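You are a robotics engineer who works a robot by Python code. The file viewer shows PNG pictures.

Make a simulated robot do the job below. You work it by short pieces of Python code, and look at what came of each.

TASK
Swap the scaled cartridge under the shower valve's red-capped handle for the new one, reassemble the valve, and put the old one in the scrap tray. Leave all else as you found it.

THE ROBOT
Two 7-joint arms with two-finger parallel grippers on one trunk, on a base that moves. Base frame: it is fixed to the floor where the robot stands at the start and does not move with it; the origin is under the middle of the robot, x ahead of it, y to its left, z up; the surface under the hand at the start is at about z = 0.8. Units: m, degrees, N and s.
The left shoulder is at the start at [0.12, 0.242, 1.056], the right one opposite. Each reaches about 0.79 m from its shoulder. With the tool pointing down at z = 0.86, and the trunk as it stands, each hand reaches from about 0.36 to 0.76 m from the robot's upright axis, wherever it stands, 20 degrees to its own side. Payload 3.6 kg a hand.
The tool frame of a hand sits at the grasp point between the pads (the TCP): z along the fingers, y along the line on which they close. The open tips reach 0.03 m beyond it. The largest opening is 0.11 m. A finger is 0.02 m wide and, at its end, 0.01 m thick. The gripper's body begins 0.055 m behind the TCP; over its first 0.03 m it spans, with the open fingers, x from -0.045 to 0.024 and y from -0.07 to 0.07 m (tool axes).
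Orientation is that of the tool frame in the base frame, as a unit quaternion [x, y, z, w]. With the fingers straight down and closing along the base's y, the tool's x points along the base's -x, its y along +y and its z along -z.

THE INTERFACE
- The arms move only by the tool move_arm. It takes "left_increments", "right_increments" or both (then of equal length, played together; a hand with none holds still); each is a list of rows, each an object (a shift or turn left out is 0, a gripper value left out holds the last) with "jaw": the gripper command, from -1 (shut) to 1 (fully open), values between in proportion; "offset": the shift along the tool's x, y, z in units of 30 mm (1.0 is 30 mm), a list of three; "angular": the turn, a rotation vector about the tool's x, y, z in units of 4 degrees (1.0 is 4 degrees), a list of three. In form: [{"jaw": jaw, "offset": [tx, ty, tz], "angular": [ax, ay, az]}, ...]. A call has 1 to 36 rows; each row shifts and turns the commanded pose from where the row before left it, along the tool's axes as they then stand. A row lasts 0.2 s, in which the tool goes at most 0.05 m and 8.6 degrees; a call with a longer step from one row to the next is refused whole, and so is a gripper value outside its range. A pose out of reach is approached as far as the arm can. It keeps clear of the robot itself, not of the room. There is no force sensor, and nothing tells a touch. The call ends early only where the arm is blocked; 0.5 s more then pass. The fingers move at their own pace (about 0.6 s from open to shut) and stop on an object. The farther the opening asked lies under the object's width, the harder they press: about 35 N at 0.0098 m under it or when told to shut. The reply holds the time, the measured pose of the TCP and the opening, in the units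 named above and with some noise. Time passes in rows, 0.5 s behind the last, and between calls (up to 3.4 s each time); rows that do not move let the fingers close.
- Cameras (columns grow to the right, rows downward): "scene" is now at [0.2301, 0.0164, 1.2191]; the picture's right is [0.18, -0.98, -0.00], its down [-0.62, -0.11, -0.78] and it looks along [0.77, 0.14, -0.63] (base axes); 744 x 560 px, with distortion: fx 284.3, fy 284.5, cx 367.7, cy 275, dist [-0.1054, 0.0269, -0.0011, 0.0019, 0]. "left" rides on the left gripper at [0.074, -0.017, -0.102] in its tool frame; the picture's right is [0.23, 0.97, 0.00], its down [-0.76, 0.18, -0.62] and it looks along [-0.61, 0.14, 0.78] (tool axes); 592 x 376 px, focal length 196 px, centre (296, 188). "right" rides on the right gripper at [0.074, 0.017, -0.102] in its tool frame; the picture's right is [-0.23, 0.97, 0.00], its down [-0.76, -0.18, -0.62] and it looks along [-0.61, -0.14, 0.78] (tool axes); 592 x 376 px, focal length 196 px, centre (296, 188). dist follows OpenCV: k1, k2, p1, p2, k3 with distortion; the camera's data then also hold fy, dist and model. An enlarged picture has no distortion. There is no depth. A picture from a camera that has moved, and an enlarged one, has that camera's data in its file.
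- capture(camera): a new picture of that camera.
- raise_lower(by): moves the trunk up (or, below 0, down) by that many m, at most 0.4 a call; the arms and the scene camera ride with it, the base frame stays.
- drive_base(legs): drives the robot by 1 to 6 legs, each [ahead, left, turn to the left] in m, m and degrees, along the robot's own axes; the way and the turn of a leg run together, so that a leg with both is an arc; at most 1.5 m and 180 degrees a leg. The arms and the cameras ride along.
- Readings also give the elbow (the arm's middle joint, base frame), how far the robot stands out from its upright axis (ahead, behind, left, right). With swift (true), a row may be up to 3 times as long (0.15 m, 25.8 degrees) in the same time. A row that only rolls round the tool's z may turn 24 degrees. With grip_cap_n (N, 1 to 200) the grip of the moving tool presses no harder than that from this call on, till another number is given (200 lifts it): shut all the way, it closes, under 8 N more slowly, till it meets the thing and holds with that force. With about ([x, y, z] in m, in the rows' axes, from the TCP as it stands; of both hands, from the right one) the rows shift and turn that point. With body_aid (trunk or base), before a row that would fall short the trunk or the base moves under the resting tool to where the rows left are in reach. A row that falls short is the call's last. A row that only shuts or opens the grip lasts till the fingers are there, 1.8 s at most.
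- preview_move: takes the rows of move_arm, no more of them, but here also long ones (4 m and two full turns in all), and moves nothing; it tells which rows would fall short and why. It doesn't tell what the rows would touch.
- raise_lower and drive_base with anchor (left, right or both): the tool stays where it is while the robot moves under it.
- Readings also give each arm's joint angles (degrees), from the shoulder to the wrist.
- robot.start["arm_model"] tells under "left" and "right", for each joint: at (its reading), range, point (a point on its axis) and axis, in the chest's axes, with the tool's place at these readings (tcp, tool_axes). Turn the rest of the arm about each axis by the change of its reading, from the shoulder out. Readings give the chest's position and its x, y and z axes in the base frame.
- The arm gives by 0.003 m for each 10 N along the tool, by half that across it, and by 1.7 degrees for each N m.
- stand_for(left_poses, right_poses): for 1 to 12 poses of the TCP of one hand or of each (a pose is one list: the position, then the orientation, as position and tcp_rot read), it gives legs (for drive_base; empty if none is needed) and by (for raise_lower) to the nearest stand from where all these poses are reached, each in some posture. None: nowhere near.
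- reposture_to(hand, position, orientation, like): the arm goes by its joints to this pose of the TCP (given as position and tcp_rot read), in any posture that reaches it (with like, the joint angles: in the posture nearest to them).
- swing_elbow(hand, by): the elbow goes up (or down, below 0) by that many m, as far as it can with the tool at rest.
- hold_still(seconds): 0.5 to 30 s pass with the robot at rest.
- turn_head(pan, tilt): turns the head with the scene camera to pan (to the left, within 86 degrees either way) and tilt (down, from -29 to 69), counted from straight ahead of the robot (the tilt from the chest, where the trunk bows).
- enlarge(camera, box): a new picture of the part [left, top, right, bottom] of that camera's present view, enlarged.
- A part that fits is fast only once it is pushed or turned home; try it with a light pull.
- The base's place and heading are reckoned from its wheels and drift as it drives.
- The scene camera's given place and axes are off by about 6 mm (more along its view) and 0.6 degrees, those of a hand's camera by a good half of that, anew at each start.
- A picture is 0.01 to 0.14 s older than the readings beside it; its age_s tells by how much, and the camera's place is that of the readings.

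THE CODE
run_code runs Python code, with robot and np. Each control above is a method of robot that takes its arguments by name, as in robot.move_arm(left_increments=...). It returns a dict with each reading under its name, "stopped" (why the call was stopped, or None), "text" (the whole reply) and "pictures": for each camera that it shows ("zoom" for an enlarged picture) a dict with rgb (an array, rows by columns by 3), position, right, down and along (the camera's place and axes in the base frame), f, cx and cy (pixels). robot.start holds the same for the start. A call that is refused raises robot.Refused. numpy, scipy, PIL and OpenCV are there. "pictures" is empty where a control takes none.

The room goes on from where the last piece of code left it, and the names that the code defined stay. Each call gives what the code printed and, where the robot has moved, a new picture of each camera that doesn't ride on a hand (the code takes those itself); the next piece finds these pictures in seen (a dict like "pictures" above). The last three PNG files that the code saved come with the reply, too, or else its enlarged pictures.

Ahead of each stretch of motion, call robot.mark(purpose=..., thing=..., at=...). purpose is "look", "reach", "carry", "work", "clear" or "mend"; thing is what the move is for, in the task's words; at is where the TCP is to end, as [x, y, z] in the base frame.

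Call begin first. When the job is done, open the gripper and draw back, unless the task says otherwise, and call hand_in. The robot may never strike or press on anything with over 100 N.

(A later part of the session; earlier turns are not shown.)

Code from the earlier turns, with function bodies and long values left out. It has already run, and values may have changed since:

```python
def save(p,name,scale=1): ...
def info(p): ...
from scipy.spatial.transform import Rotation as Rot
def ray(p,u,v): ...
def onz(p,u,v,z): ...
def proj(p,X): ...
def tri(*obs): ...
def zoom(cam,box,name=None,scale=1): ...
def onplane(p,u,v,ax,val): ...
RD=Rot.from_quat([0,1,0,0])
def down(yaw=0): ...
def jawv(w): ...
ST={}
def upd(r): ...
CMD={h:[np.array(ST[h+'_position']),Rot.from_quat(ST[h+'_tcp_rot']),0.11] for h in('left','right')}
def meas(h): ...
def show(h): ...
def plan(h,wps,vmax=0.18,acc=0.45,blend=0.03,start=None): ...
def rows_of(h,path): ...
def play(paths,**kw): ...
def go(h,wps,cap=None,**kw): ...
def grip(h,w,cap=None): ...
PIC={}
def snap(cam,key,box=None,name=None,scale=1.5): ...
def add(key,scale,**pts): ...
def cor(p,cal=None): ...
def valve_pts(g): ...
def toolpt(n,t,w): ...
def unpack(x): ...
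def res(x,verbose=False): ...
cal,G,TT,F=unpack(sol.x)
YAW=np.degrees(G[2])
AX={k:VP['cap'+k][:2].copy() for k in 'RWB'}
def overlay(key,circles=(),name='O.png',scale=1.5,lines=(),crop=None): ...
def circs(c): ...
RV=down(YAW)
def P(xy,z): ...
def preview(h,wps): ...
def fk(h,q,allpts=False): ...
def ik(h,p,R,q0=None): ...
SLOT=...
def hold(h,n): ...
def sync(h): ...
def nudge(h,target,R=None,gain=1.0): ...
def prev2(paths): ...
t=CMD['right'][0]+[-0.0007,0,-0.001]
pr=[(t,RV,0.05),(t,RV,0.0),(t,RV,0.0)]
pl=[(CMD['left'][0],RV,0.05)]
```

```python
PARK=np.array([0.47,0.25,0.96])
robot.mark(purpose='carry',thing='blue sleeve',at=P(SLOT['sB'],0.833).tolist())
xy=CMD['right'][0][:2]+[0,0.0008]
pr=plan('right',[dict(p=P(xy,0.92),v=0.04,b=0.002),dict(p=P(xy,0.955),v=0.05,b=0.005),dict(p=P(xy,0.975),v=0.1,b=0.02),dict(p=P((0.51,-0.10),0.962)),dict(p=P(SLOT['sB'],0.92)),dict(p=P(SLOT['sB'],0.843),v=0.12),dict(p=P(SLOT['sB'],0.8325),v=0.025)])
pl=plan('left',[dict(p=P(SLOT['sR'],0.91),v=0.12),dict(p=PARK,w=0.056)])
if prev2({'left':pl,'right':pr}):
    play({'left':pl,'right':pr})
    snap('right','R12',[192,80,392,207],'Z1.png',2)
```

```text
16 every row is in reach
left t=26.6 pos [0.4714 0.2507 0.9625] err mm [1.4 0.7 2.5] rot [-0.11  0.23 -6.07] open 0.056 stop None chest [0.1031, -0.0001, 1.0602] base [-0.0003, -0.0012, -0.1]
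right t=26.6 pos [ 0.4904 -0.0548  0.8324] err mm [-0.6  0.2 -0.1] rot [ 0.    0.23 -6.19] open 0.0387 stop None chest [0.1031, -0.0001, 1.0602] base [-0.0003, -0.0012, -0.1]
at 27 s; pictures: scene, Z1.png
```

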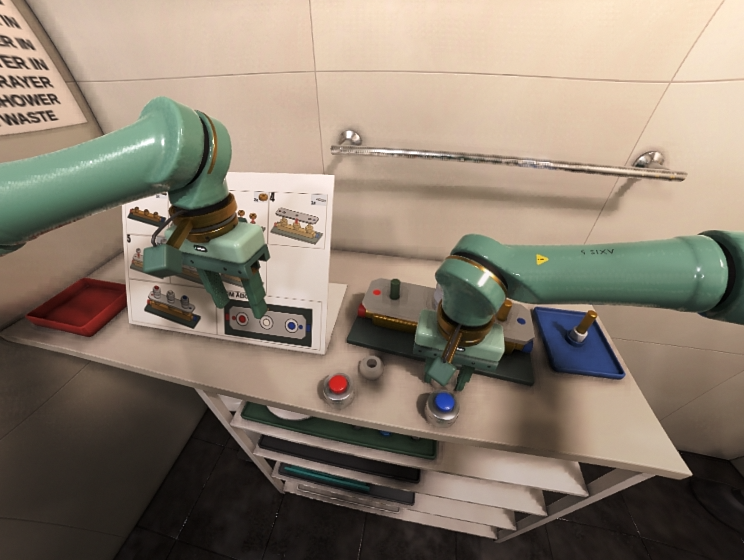

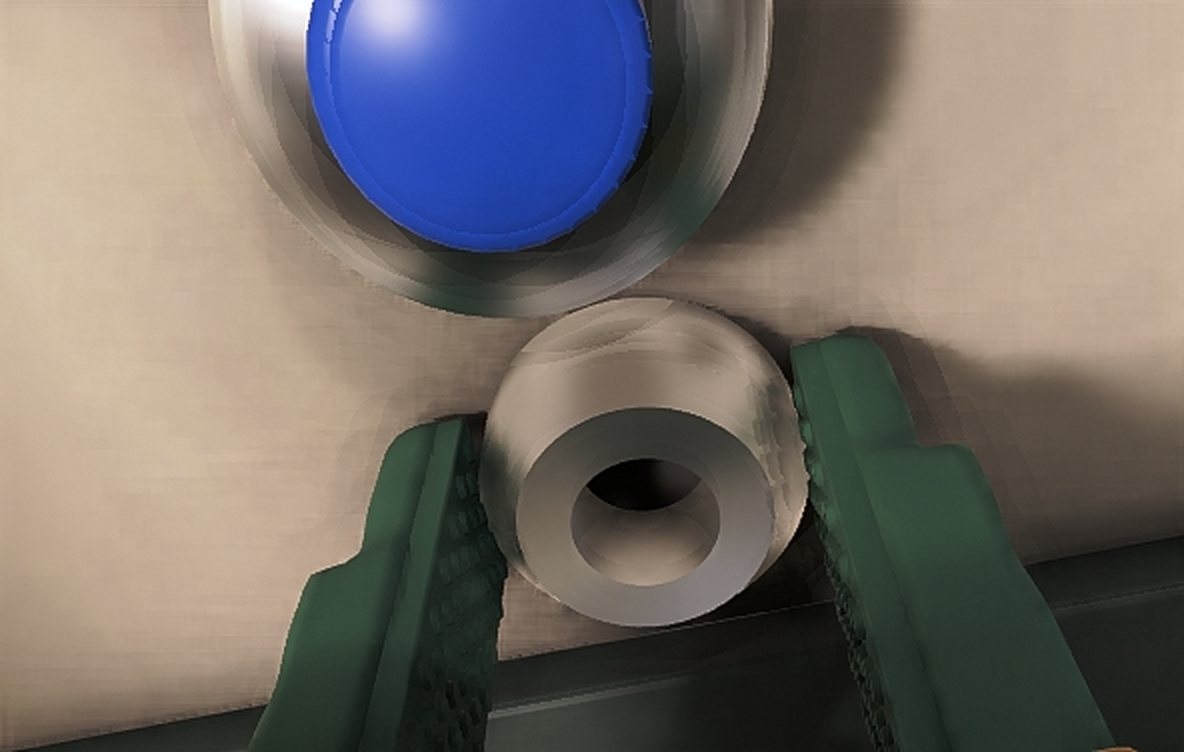

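```python
robot.mark(purpose='clear',thing='blue sleeve',at=P(SLOT['sB'],0.8325).tolist())
grip('right',0.05)
snap('right','R13',[192,80,392,207])
robot.mark(purpose='reach',thing='white-capped handle',at=P(AX['W'],0.933).tolist())
go('right',[dict(p=P(SLOT['sB'],0.88),v=0.1),dict(p=P((0.505,-0.053),0.98),w=0.062),dict(p=P(AX['W'],0.98),b=0.02),dict(p=P(AX['W'],0.933),v=0.06)])
snap('right','R14',[192,100,392,227],'Z1.png',2)
overlay('R14',circs(AX['W']),'Z1.png',2)
```

```text
right t=27.1 pos [ 0.4904 -0.0538  0.8321] err mm [-0.6  1.2 -0.4] rot [ 0.    0.23 -6.19] open 0.0498 stop None chest [0.103, -0.0001, 1.0603] base [-0.0003, -0.0012, -0.1]
right t=30.2 pos [ 0.5865 -0.0461  0.9314] err mm [ 0.5  1.1 -1.6] rot [ 0.    0.23 -6.19] open 0.0619 stop None chest [0.1029, -0.0002, 1.0603] base [-0.0003, -0.0012, -0.1]
at 30 s; pictures: scene, Z1.png
```

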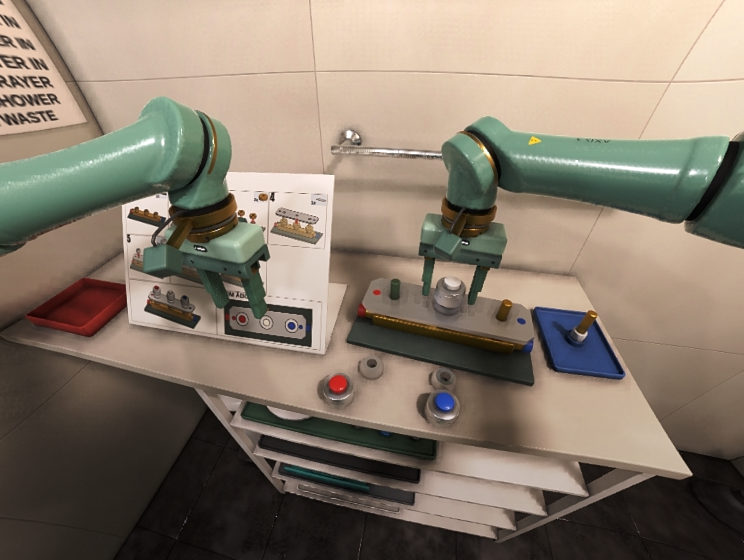

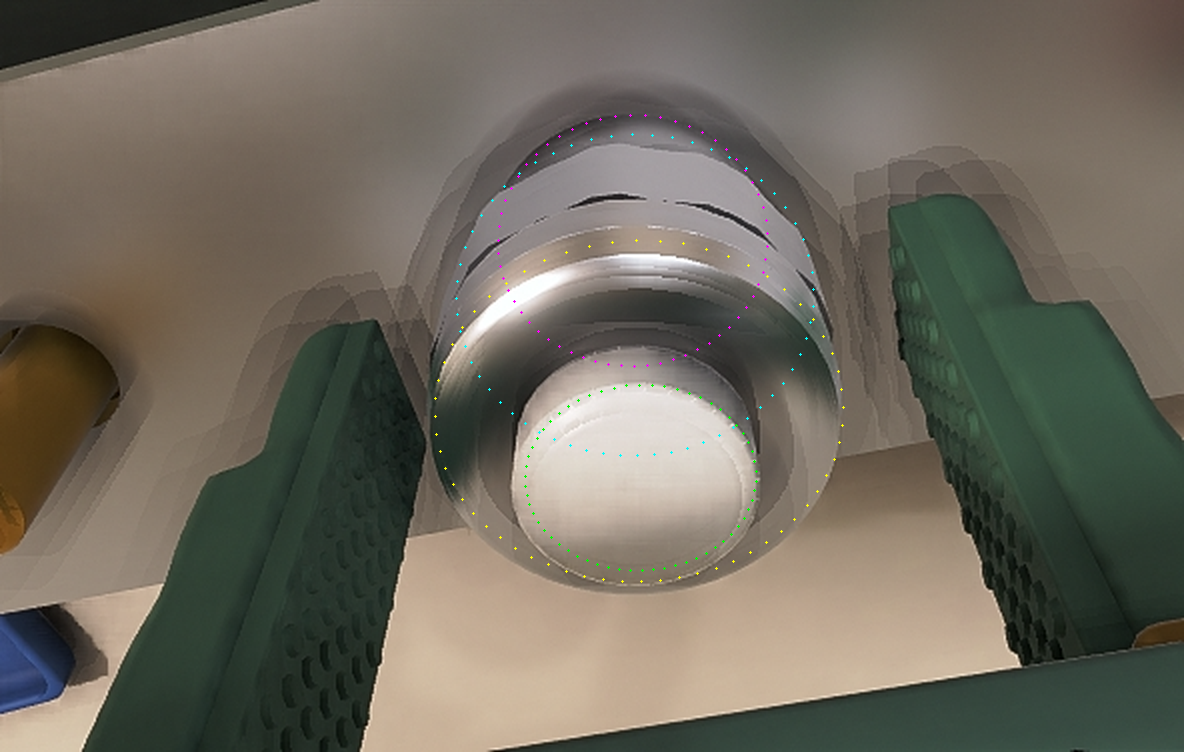

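```python
t=CMD['right'][0]+[0,-0.0011,0.0005]
play({'right':[(t,RV,0.062),(t,RV,0.0)]},grip_cap_n=25)
snap('right','R15',[192,100,392,227],'Z0.png',2)
assert 0.044<ST['right_opening']<0.05
robot.mark(purpose='carry',thing='white-capped handle',at=P(SLOT['hW'],0.836).tolist())
go('right',[dict(p=P(t,0.955),v=0.05,b=0.005),dict(p=P(t,0.985),v=0.1,b=0.02),dict(p=P((0.48,0.0),0.95)),dict(p=P(SLOT['hW'],0.895)),dict(p=P(SLOT['hW'],0.847),v=0.1),dict(p=P(SLOT['hW'],0.836),v=0.025)])
snap('right','R16',[192,100,392,227],'Z1.png',2)
```

```text
right t=31.1 pos [ 0.5862 -0.0477  0.9325] err mm [ 0.2  0.6 -1. ] rot [ 0.    0.34 -6.19] open 0.0473 stop None chest [0.1031, -0.0001, 1.0602] base [-0.0003, -0.0012, -0.1]
right t=34.5 pos [0.4382 0.0282 0.8358] err mm [ 1.2  0.2 -0.2] rot [ 0.    0.34 -6.19] open 0.0471 stop None chest [0.103, -0.0, 1.0603] base [-0.0003, -0.0012, -0.1]
at 34 s; pictures: scene, Z0.png, Z1.png
```

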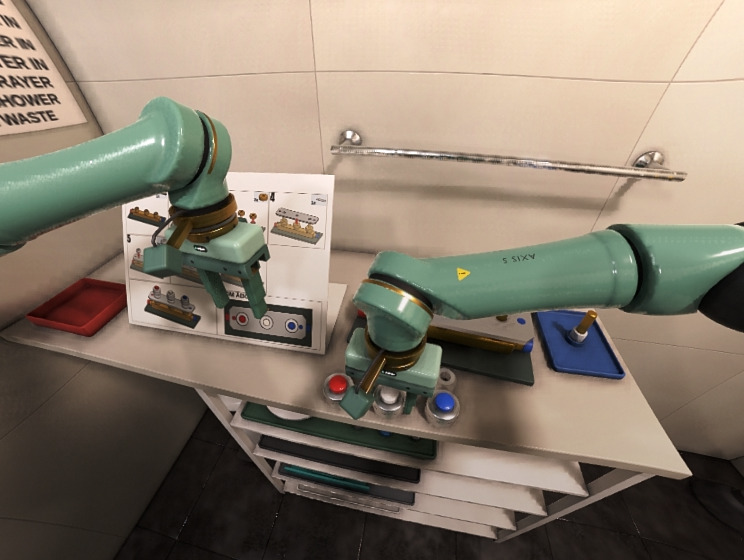

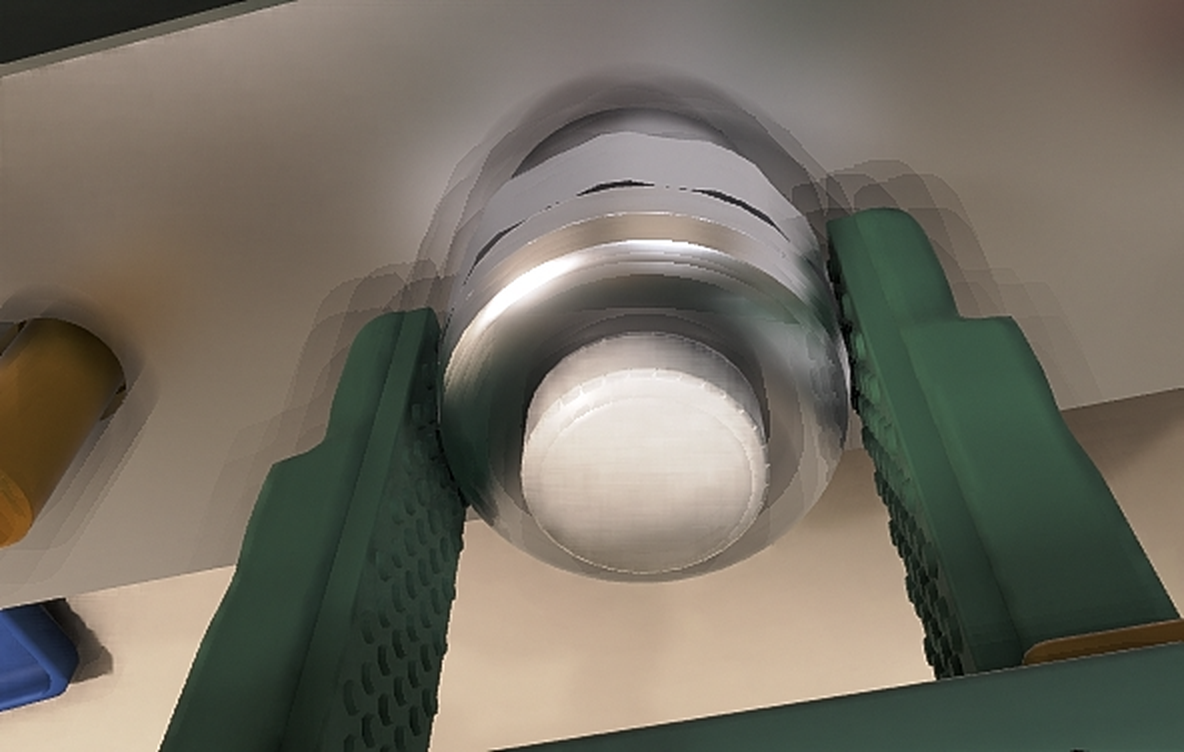

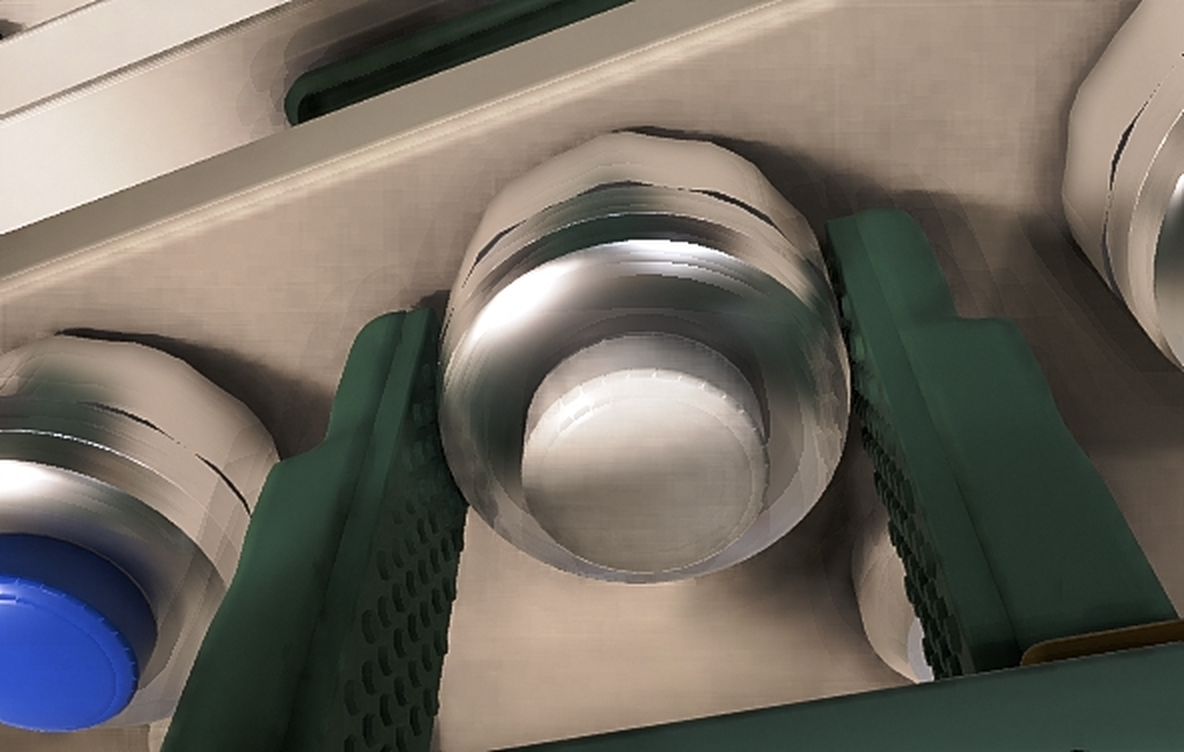

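```python
robot.mark(purpose='clear',thing='white-capped handle',at=P(SLOT['hW'],0.836).tolist())
grip('right',0.06)
snap('right','R17',[192,100,392,227])
robot.mark(purpose='reach',thing='white sleeve',at=P(AX['W'],0.911).tolist())
xy=AX['W']+[0,-0.0005]
go('right',[dict(p=P(SLOT['hW'],0.90),v=0.12),dict(p=P((0.51,-0.015),0.965),w=0.05),dict(p=P(xy,0.965),b=0.02),dict(p=P(xy,0.925),v=0.08),dict(p=P(xy,0.9115),v=0.03)])
snap('right','R18',[192,80,392,207],'Z1.png',2)
```

```text
right t=35.0 pos [0.4378 0.0281 0.8363] err mm [0.8 0.1 0.3] rot [ 0.    0.34 -6.19] open 0.0605 stop None chest [0.1029, -0.0, 1.0603] base [-0.0003, -0.0012, -0.1]
right t=38.3 pos [ 0.5886 -0.0461  0.9093] err mm [ 2.6  1.6 -2.2] rot [ 0.11  0.23 -6.19] open 0.0496 stop None chest [0.103, -0.0, 1.0603] base [-0.0003, -0.0012, -0.1]
at 38 s; pictures: scene, Z1.png
```

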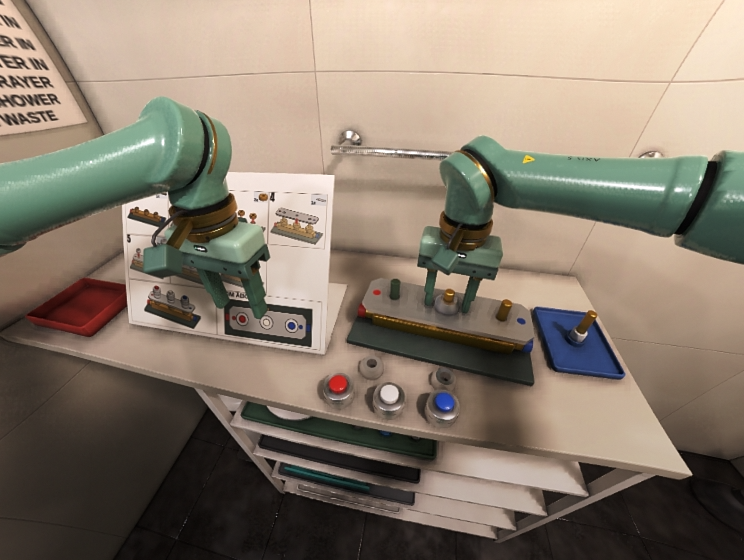

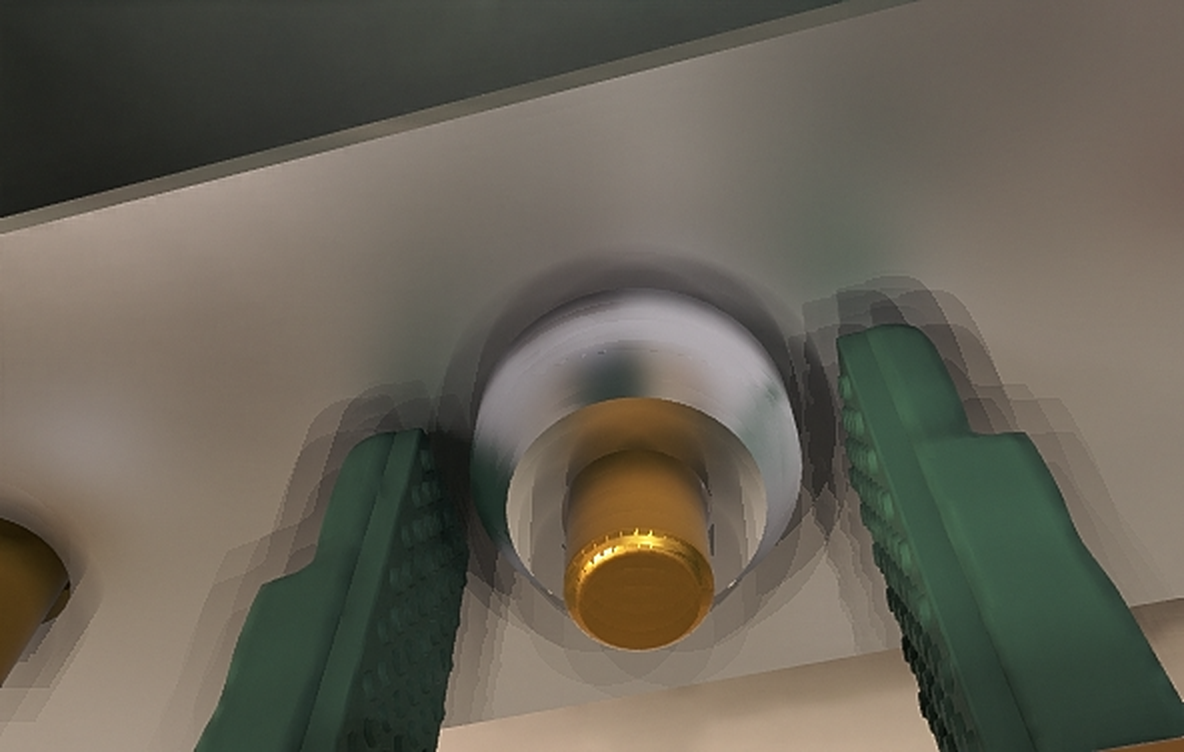

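```python
A=[]
for i in range(6):
    r=robot.capture(camera='right'); A.append(r.get('right_position')); print(r.get('time_s'),r.get('right_position'),r.get('right_tcp_rot'),r['pictures']['right']['position'],r.get('right_joint angles'))
print(r['text'])
print(fk('right',ST['right_joint angles'])[0])
```

```text
None None None [ 0.5167 -0.0217  1.0127] None
None None None [ 0.5167 -0.0217  1.0127] None
None None None [ 0.5167 -0.0217  1.0127] None
None None None [ 0.5167 -0.0217  1.0127] None
None None None [ 0.5167 -0.0217  1.0127] None
None None None [ 0.5167 -0.0217  1.0127] None
taken
[ 0.5883 -0.0467  0.9107]
at 38 s; pictures: none, as the robot has not moved
```

```python
for h in('left','right'):
    seenp=set();rows=[]
    for k,p in PIC.items():
        if p['cam']==h and tuple(p['position']) not in seenp:
            seenp.add(tuple(p['position']));t,R=p['tcp']
            M=Rot.from_matrix(np.array([p['right'],p['down'],p['along']]).T)
            o=R.inv().apply(np.array(p['position'])-t);rv=(R.inv()*M).as_rotvec(degrees=True)
            rows.append(np.r_[o*1000,rv]);print(k,np.round(o*1000,1),np.round(rv,2))
    print(h,np.mean(rows,0),np.std(rows,0))
```

```text
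L0 [  74.5  -16.8 -101.7] [-32.38 -25.74  73.72]
L1 [  75.1  -17.4 -102.4] [-32.48 -25.76  73.74]
L2 [  73.5  -17.  -103. ] [-32.55 -25.87  73.78]
L3 [  73.6  -18.3 -102.7] [-32.5  -25.91  73.84]
L4 [  73.9  -16.2 -101.8] [-32.45 -25.9   73.9 ]
L5 [  73.4  -16.7 -103.8] [-32.5  -25.79  73.81]
L6 [  74.5  -17.3 -102.3] [-32.38 -25.88  73.84]
L7 [  74.1  -17.6 -101. ] [-32.64 -25.73  73.72]
L8 [  74.3  -17.8 -101.3] [-32.55 -25.67  73.71]
L9 [  75.   -17.5 -102.1] [-32.54 -25.96  73.83]
L10 [  74.6  -17.5 -101.2] [-32.54 -25.76  73.9 ]
L11 [  74.5  -17.6 -101.2] [-32.6  -25.83  73.76]
left [  74.2468  -17.2964 -102.0266  -32.5086  -25.8167   73.7957] [0.5337 0.539  0.8091 0.0755 0.0837 0.0633]
ZR [  73.3   18.1 -101.9] [-27.59 -34.63  98.66]
R1a [  73.2   18.  -101.9] [-27.56 -34.59  98.67]
R5 [  73.1   17.8 -102.4] [-27.52 -34.38  98.68]
R6 [  73.8   17.5 -101.7] [-27.37 -34.5   98.84]
R7 [  73.3   18.3 -101.3] [-27.49 -34.51  98.75]
R8 [  73.2   16.5 -101.8] [-27.21 -34.55  98.77]
R9 [  73.6   19.  -103.4] [-27.1  -34.6   98.61]
R10 [  72.9   16.9 -102.2] [-27.32 -34.48  98.57]
R11 [  73.7   17.  -100.8] [-27.5  -34.64  98.73]
R12 [  73.2   17.9 -102.3] [-27.52 -34.63  98.83]
R13 [  74.1   17.3 -102.7] [-27.27 -34.59  98.82]
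R14 [  72.9   17.3 -102.4] [-27.54 -34.51  98.77]
R15 [  73.    19.1 -101.3] [-27.52 -34.67  98.74]
R16 [  73.4   16.6 -102.7] [-27.4  -34.53  98.79]
R17 [  73.5   16.6 -102.7] [-27.4  -34.52  98.78]
R18 [  74.5   16.7 -103.1] [-27.26 -34.59  98.79]
right [  73.4189   17.5398 -102.1683  -27.4114  -34.5577   98.7375] [0.4312 0.7974 0.6608 0.1388 0.0719 0.0777]
at 38 s; pictures: none, as the robot has not moved
```

```python
MOUNT={'left':(np.array([74.25,-17.3,-102.03])/1000,Rot.from_rotvec([-32.5086,-25.8167,73.7957],degrees=True)),'right':(np.array([73.42,17.54,-102.17])/1000,Rot.from_rotvec([-27.4114,-34.5577,98.7375],degrees=True))}
def camtcp(p):
    M=Rot.from_matrix(np.array([p['right'],p['down'],p['along']]).T);o,Rm=MOUNT[p['cam']]
    R=M*Rm.inv();return np.array(p['position'])-R.apply(o),R
for k in ['ZR','R1a','R5','R6','R7','R8','R9','R10','R11','R12','R13','R14','R15','R16','R17','R18','L2','L3','L4','L5','L6','L8','L9','L10','L11']:
    t,R=camtcp(PIC[k]);print(k,t,np.round((R*RD.inv()).as_rotvec(degrees=True),2),PIC[k]['tcp'][0])
```

```text
ZR [ 0.482  -0.1303  1.0226] [0.03 0.07 0.07] [ 0.4816 -0.131   1.0227]
R1a [ 0.4822 -0.1303  1.0226] [0.03 0.11 0.07] [ 0.4818 -0.1309  1.0227]
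R5 [ 0.5758 -0.1375  0.9676] [ 0.03 -0.33 -6.18] [ 0.5754 -0.1382  0.9675]
R6 [ 0.5747 -0.1349  0.9313] [ 0.28  0.29 -6.15] [ 0.5752 -0.1349  0.9318]
R7 [ 0.5775 -0.1365  0.9315] [ 0.3   0.43 -6.18] [ 0.5772 -0.1373  0.9323]
R8 [ 0.438  -0.0502  0.8368] [ 0.26  0.26 -6.24] [ 0.4382 -0.049   0.8373]
R9 [ 0.4372 -0.0493  0.8365] [ 0.12  0.31 -6.11] [ 0.4375 -0.0505  0.8354]
R10 [ 0.5779 -0.1368  0.9115] [ 0.29  0.22 -6.02] [ 0.5776 -0.1362  0.9115]
R11 [ 0.5755 -0.137   0.9102] [ 0.33  0.24 -6.19] [ 0.5757 -0.1365  0.9114]
R12 [ 0.4909 -0.0545  0.8327] [ 0.04  0.11 -6.29] [ 0.4904 -0.0548  0.8324]
R13 [ 0.4895 -0.0542  0.8326] [-0.06  0.31 -6.29] [ 0.4904 -0.0538  0.8321]
R14 [ 0.5871 -0.0462  0.9317] [ 0.11  0.17 -6.19] [ 0.5865 -0.0461  0.9314]
R15 [ 0.587  -0.0463  0.9318] [-0.02  0.21 -6.21] [ 0.5862 -0.0477  0.9325]
R16 [0.438  0.0273 0.8363] [ 0.03  0.36 -6.23] [0.4382 0.0282 0.8358]
R17 [0.4375 0.0272 0.8367] [ 0.03  0.37 -6.22] [0.4378 0.0281 0.8363]
R18 [ 0.5872 -0.047   0.9101] [ 0.04  0.32 -6.26] [ 0.5886 -0.0461  0.9093]
L2 [0.5954 0.0431 0.9337] [ 0.22 -0.06 -6.19] [0.5945 0.0429 0.9327]
L3 [0.5947 0.042  0.9333] [ 0.19  0.18 -6.14] [0.594  0.0432 0.9326]
L4 [0.5944 0.0433 0.939 ] [ 0.18  0.34 -6.2 ] [0.5939 0.0425 0.9392]
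L5 [0.4363 0.106  0.8375] [ 0.12  0.02 -6.08] [0.4355 0.1054 0.8357]
L6 [0.4354 0.106  0.8359] [ 0.01  0.16 -6.14] [0.4357 0.1062 0.8357]
L8 [0.5952 0.0418 0.9108] [-0.03  0.07 -6.06] [0.5955 0.042  0.9116]
L9 [0.5956 0.0424 0.9105] [-0.05  0.12 -6.15] [0.5961 0.0427 0.9103]
L10 [0.4942 0.0644 0.8319] [ 0.09  0.26 -6.15] [0.4946 0.0645 0.8327]
L11 [0.4942 0.0643 0.8324] [ 0.05  0.27 -6.03] [0.4943 0.0645 0.8332]
at 38 s; pictures: none, as the robot has not moved
```

```python
def est(h):
    p=dict(robot.capture(camera=h)['pictures'][h]);p['cam']=h
    a,Ra=camtcp(p);b,Rb=meas(h)
    return 0.6*a+0.4*b,Rot.concatenate([Ra,Rb]).mean()
t=CMD['right'][0]+[-0.0010,-0.0008,0.0003]
play({'right':[(t,RV,0.05),(t,RV,0.0)]},grip_cap_n=20)
snap('right','R19',[192,80,392,207],'Z0.png',2);print(est('right')[0])
assert 0.036<ST['right_opening']<0.041
robot.mark(purpose='carry',thing='white sleeve',at=P(SLOT['sW'],0.833).tolist())
go('right',[dict(p=P(t,0.92),v=0.04,b=0.002),dict(p=P(t,0.955),v=0.05,b=0.005),dict(p=P(t,0.975),v=0.1,b=0.02),dict(p=P((0.515,-0.01),0.962)),dict(p=P(SLOT['sW'],0.92)),dict(p=P(SLOT['sW'],0.843),v=0.12),dict(p=P(SLOT['sW'],0.8325),v=0.025)])
snap('right','R20',[192,80,392,207],'Z1.png',2);print(est('right')[0])
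snap('scene','S20',[470,280,560,360],'Z2.png')
```

```text
right t=39.5 pos [ 0.5885 -0.0477  0.9095] err mm [ 3.5  0.8 -2.3] rot [ 0.11  0.46 -6.19] open 0.0388 stop None chest [0.103, -0.0001, 1.0603] base [-0.0003, -0.0012, -0.1]
[ 0.5879 -0.0479  0.9092]
right t=43.0 pos [0.4939 0.0069 0.8312] err mm [ 0.9  1.9 -1.3] rot [ 0.    0.34 -6.07] open 0.0385 stop None chest [0.1042, -0.0005, 1.0571] base [-0.0003, -0.0012, -0.1]
[0.4944 0.006  0.8311]
at 43 s; pictures: scene, Z0.png, Z1.png, Z2.png
```

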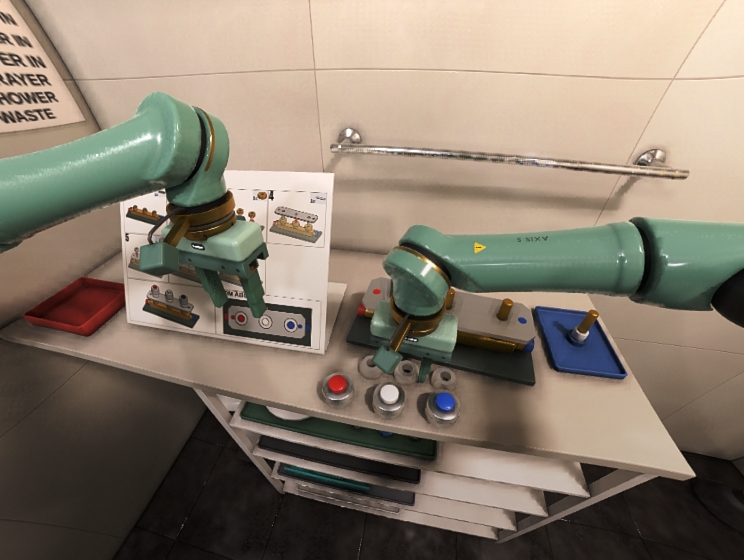

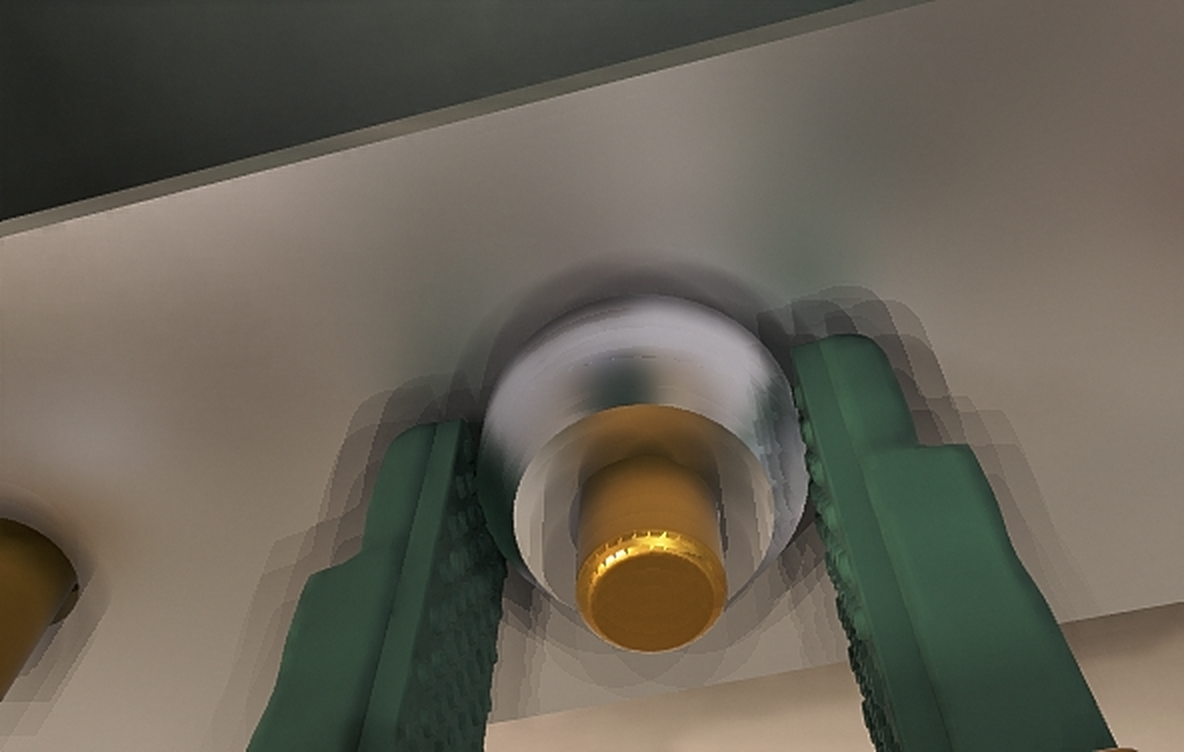

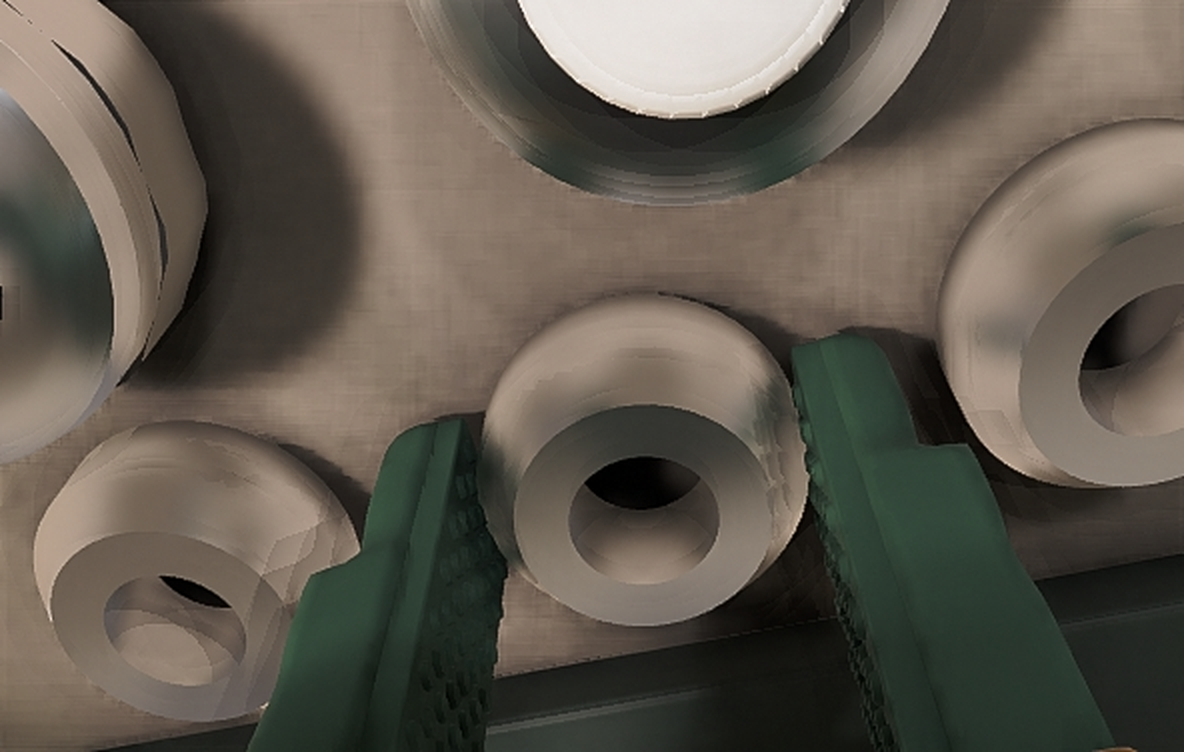

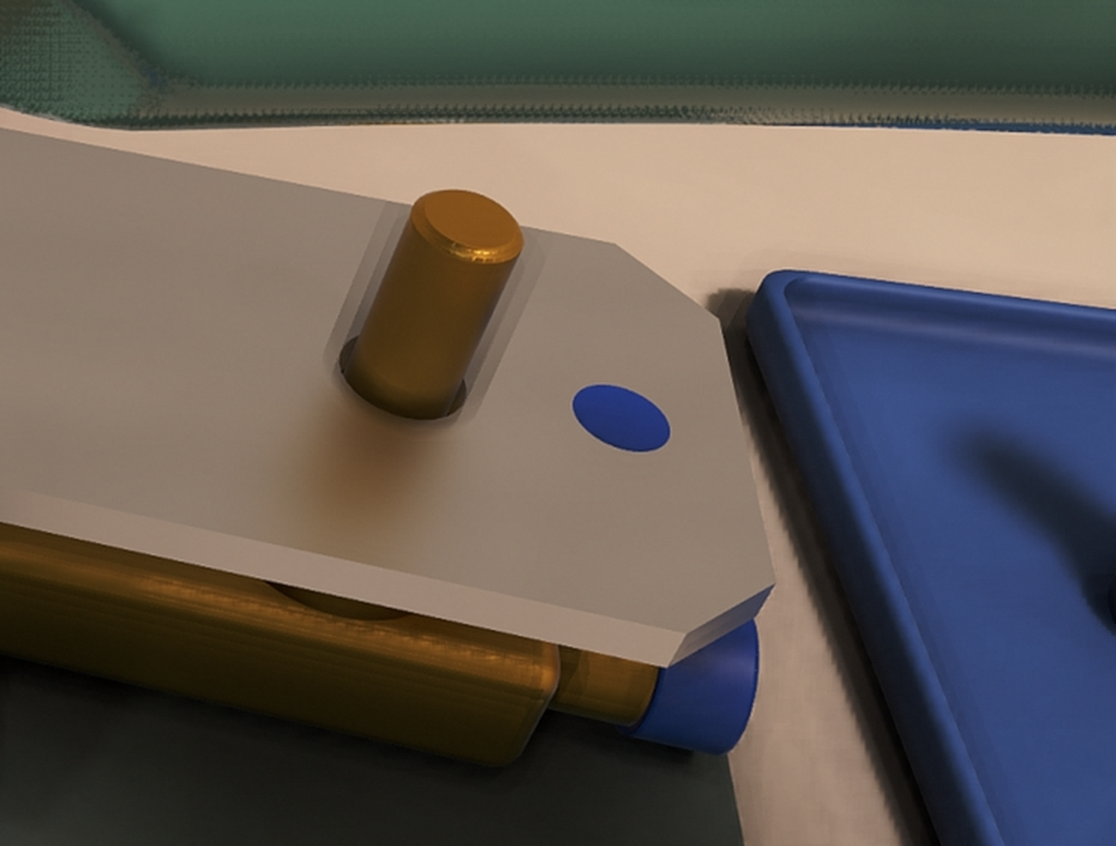

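```python
def zat(p,u,v,xy):
    o,d=ray(p,u,v);t=np.dot(np.array(xy)-o[:2],d[:2])/np.dot(d[:2],d[:2]);X=o+t*d;return X[2],np.linalg.norm(X[:2]-xy)
p=cor(PIC['S20']);X=onz(p,683/1.5,632/1.5,0.8792);print(X,zat(p,668/1.5,667/1.5,X[:2]))
X=onz(p,774/1.5,583/1.5,0.8792);print(X,zat(p,757/1.5,617/1.5,X[:2]))
def resync(h,gain=1.0,rot=True):
    p,R=est(h);CMD[h][0]=CMD[h][0]+gain*(p-CMD[h][0])
    if rot: CMD[h][1]=Rot.from_rotvec((R*CMD[h][1].inv()).as_rotvec()*gain)*CMD[h][1]
robot.mark(purpose='clear',thing='white sleeve',at=P(SLOT['sW'],0.8325).tolist())
grip('right',0.049)
snap('right','R21',[192,80,392,207]);print(est('right')[0])
resync('right',0.7)
RP=down(YAW-90)
robot.mark(purpose='reach',thing='cover plate',at=P(AX['W'],0.9035).tolist())
pr=plan('right',[dict(p=P(CMD['right'][0],0.885),R=RV,v=0.12),dict(p=P((0.505,-0.005),0.95),R=down(YAW-20),w=0.102),dict(p=P(AX['W'],0.96),R=RP,b=0.015,v=0.2),dict(p=P(AX['W'],0.925),v=0.07)],vmax=0.2)
if prev2({'right':pr}):
    play({'right':pr})
    print(est('right')[0])
    snap('right','R22',None,'Z0.png',2)
    snap('scene','S22',[350,230,550,380],'Z1.png')
```

```text
[ 0.5305 -0.1671  0.8792] (np.float64(0.8715603523824926), np.float64(0.0005354500830684253))
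[ 0.5425 -0.1826  0.8792] (np.float64(0.8716158478616616), np.float64(0.0003364126043695304))
right t=43.6 pos [0.494  0.007  0.8316] err mm [ 1.   2.  -0.9] rot [ 0.11  0.11 -6.19] open 0.0489 stop None chest [0.1041, -0.0006, 1.0571] base [-0.0003, -0.0012, -0.1]
[0.4941 0.0066 0.8313]
19 every row is in reach
right t=47.9 pos [ 0.5867 -0.0487  0.9249] err mm [ 0.7 -1.5 -0.1] rot [  0.     0.   -96.32] open 0.102 stop None chest [0.1041, -0.0006, 1.0571] base [-0.0003, -0.0012, -0.1]
[ 0.5864 -0.0477  0.9247]
at 48 s; pictures: scene, Z0.png, Z1.png
```

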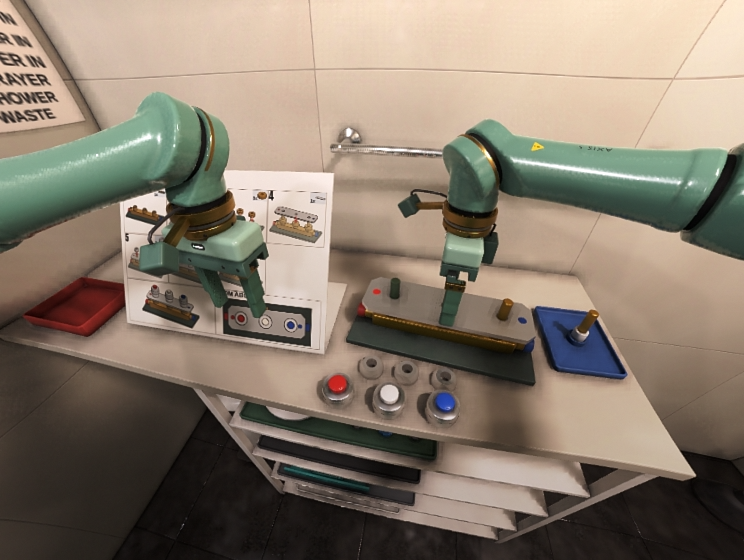

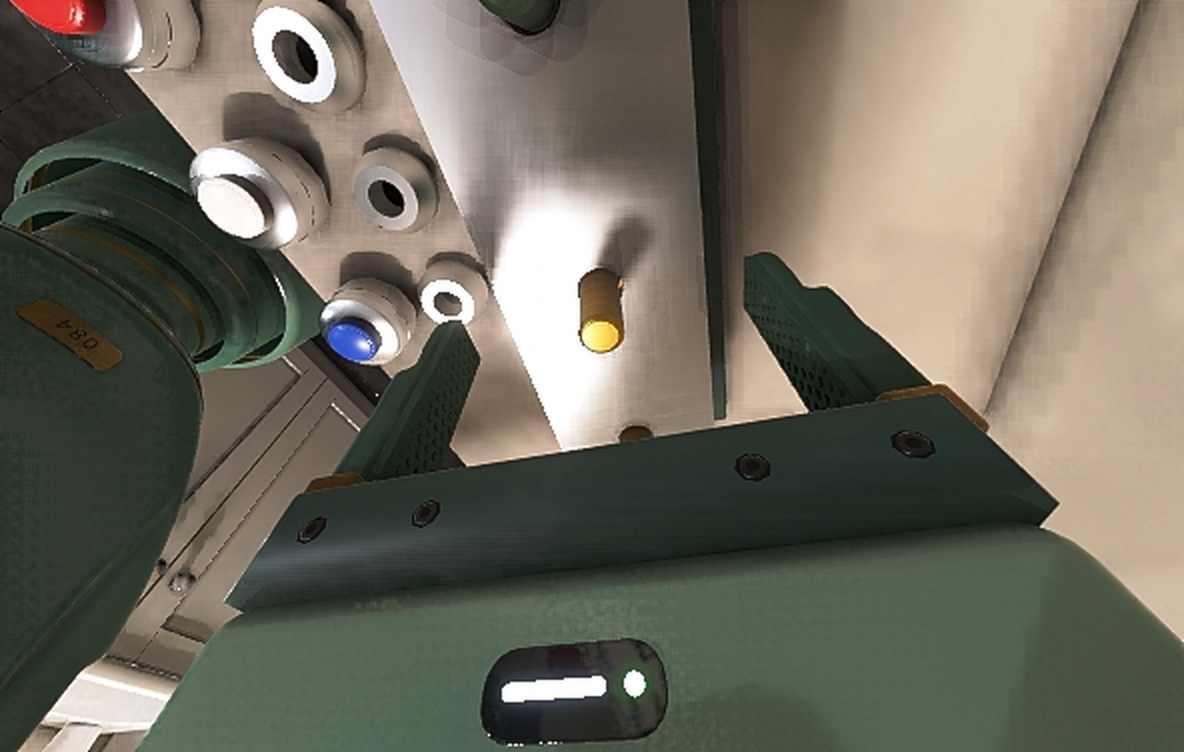

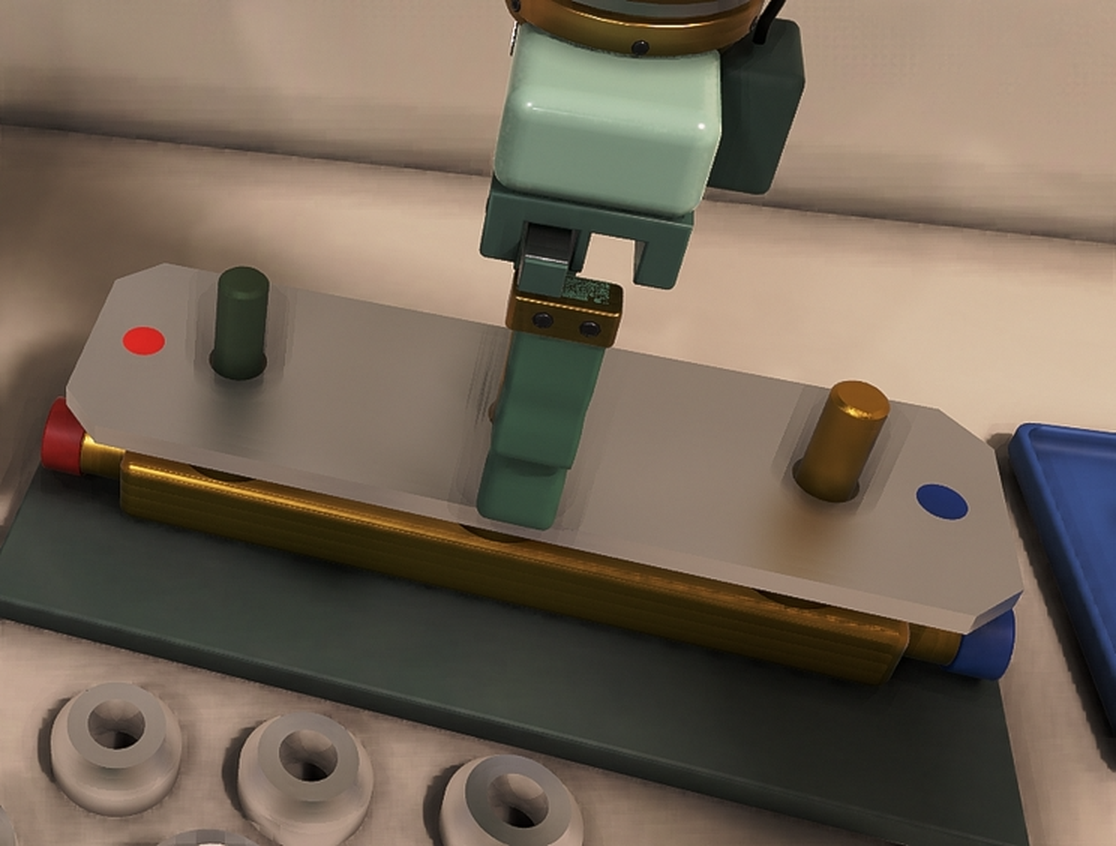

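```python
resync('right',0.7)
go('right',[dict(p=P(AX['W'],0.9022),R=RP,v=0.04)])
print(est('right')[0])
p=snap('right','R23',[170,0,420,230],'Z0.png',2)
Rz=Rot.from_euler('z',G[2]);f=lambda a,b,z: np.r_[Rz.apply([a,b,0])[:2]+G[:2],z]
overlay('R23',[(AX['W'],0.912,0.0075),(AX['W'],0.8792,0.009),(AX['R'],0.8792,0.009)],'Z0.png',2,lines=[[f(-0.0424,0.09,0.8792),f(-0.0424,-0.12,0.8792)],[f(0.0424,0.09,0.8792),f(0.0424,-0.12,0.8792)]])
snap('scene','S23',[400,270,500,350],'Z1.png')
```

```text
right t=48.9 pos [ 0.5861 -0.048   0.9014] err mm [ 0.1 -0.8 -0.8] rot [  0.     0.   -96.32] open 0.102 stop None chest [0.1042, -0.0006, 1.0571] base [-0.0003, -0.0012, -0.1]
[ 0.5865 -0.0476  0.9017]
at 49 s; pictures: scene, Z0.png, Z1.png
```

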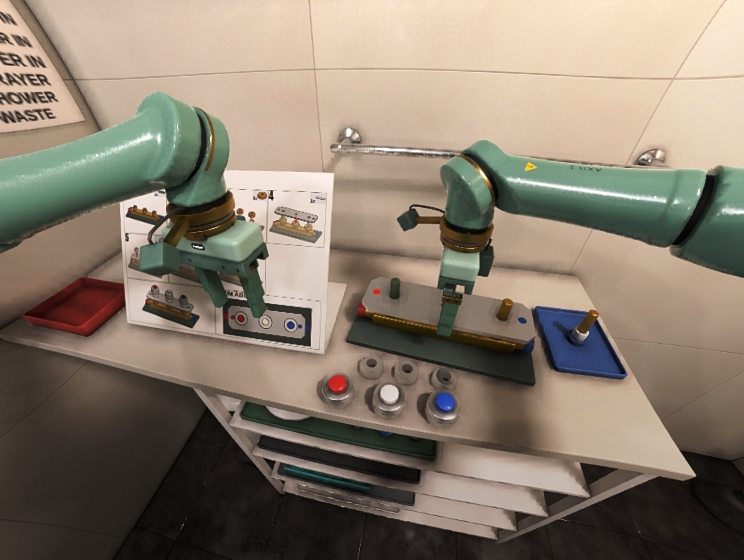

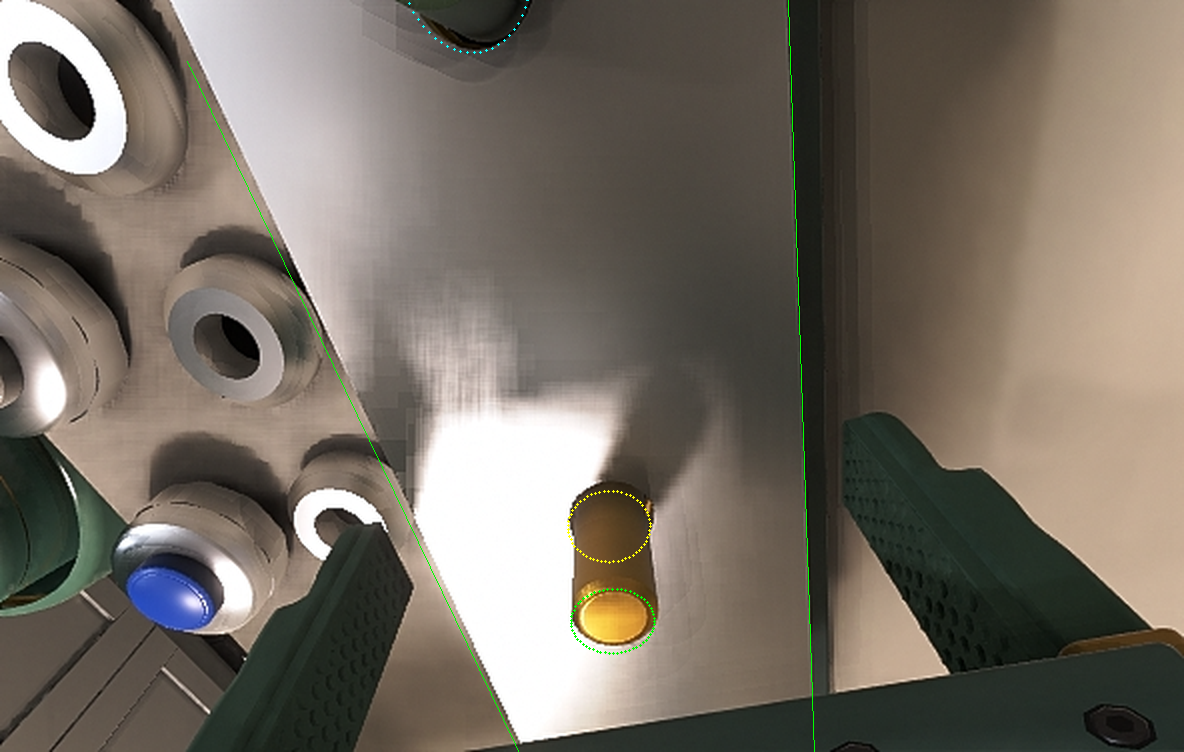

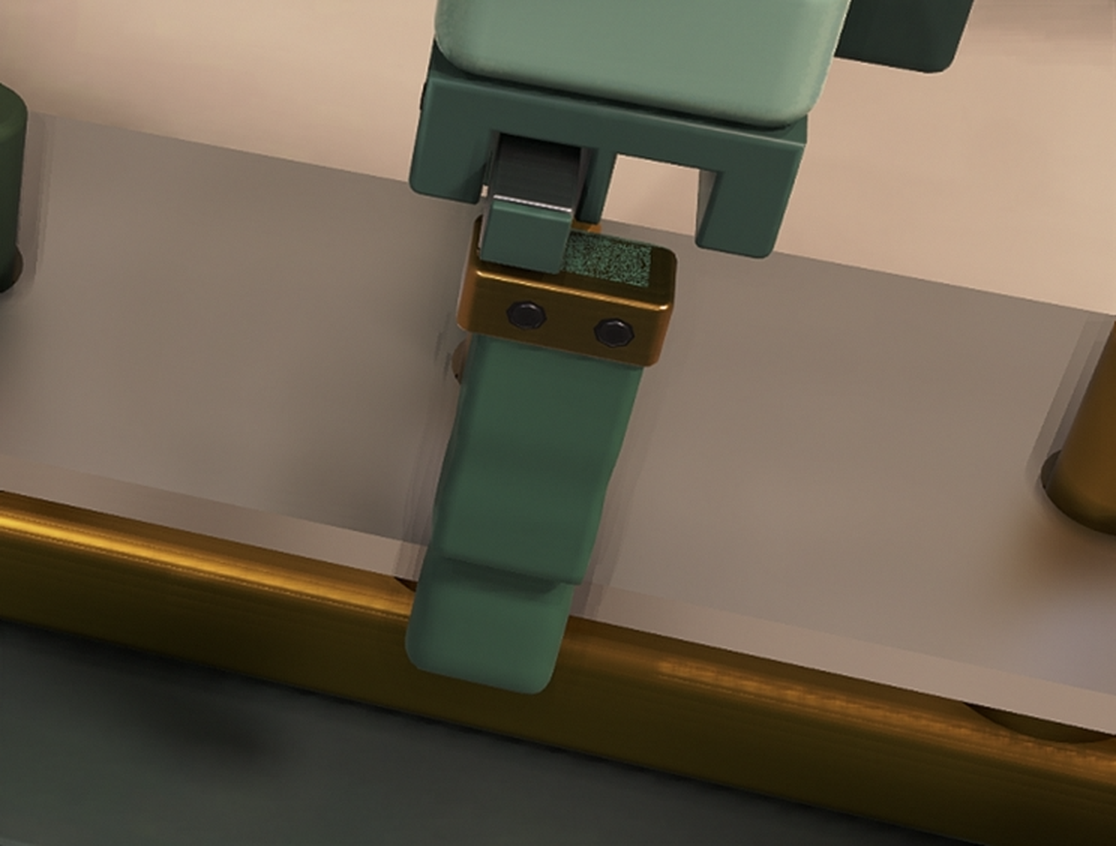

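```python
t=CMD['right'][0]+[0.0002,0.0008,0]
play({'right':[(t,RP,0.102),(t,RP,0.0)]},grip_cap_n=45)
print(est('right')[0])
snap('right','R24',[170,0,420,230]);snap('scene','S24',[350,230,550,380])
assert 0.08<ST['right_opening']<0.089
robot.mark(purpose='carry',thing='cover plate',at=[0.454,-0.235,0.832])
go('right',[dict(p=t+[0,0,0.012],v=0.025)])
print(est('right')[0])
snap('right','R25',[170,0,420,230],'Z0.png',2);snap('scene','S25',[350,230,550,380],'Z1.png')
```

```text
right t=50.0 pos [ 0.5863 -0.0469  0.9023] err mm [ 0.1 -0.5  0.1] rot [  0.13  -0.13 -96.32] open 0.0838 stop None chest [0.1043, -0.0006, 1.0571] base [-0.0003, -0.0012, -0.1]
[ 0.5863 -0.0469  0.9018]
right t=50.9 pos [ 0.5858 -0.0468  0.9137] err mm [-0.4 -0.4 -0.5] rot [  0.     0.   -96.32] open 0.0838 stop None chest [0.1043, -0.0005, 1.0571] base [-0.0003, -0.0012, -0.1]
[ 0.5856 -0.0463  0.9141]
at 51 s; pictures: scene, Z0.png, Z1.png
```

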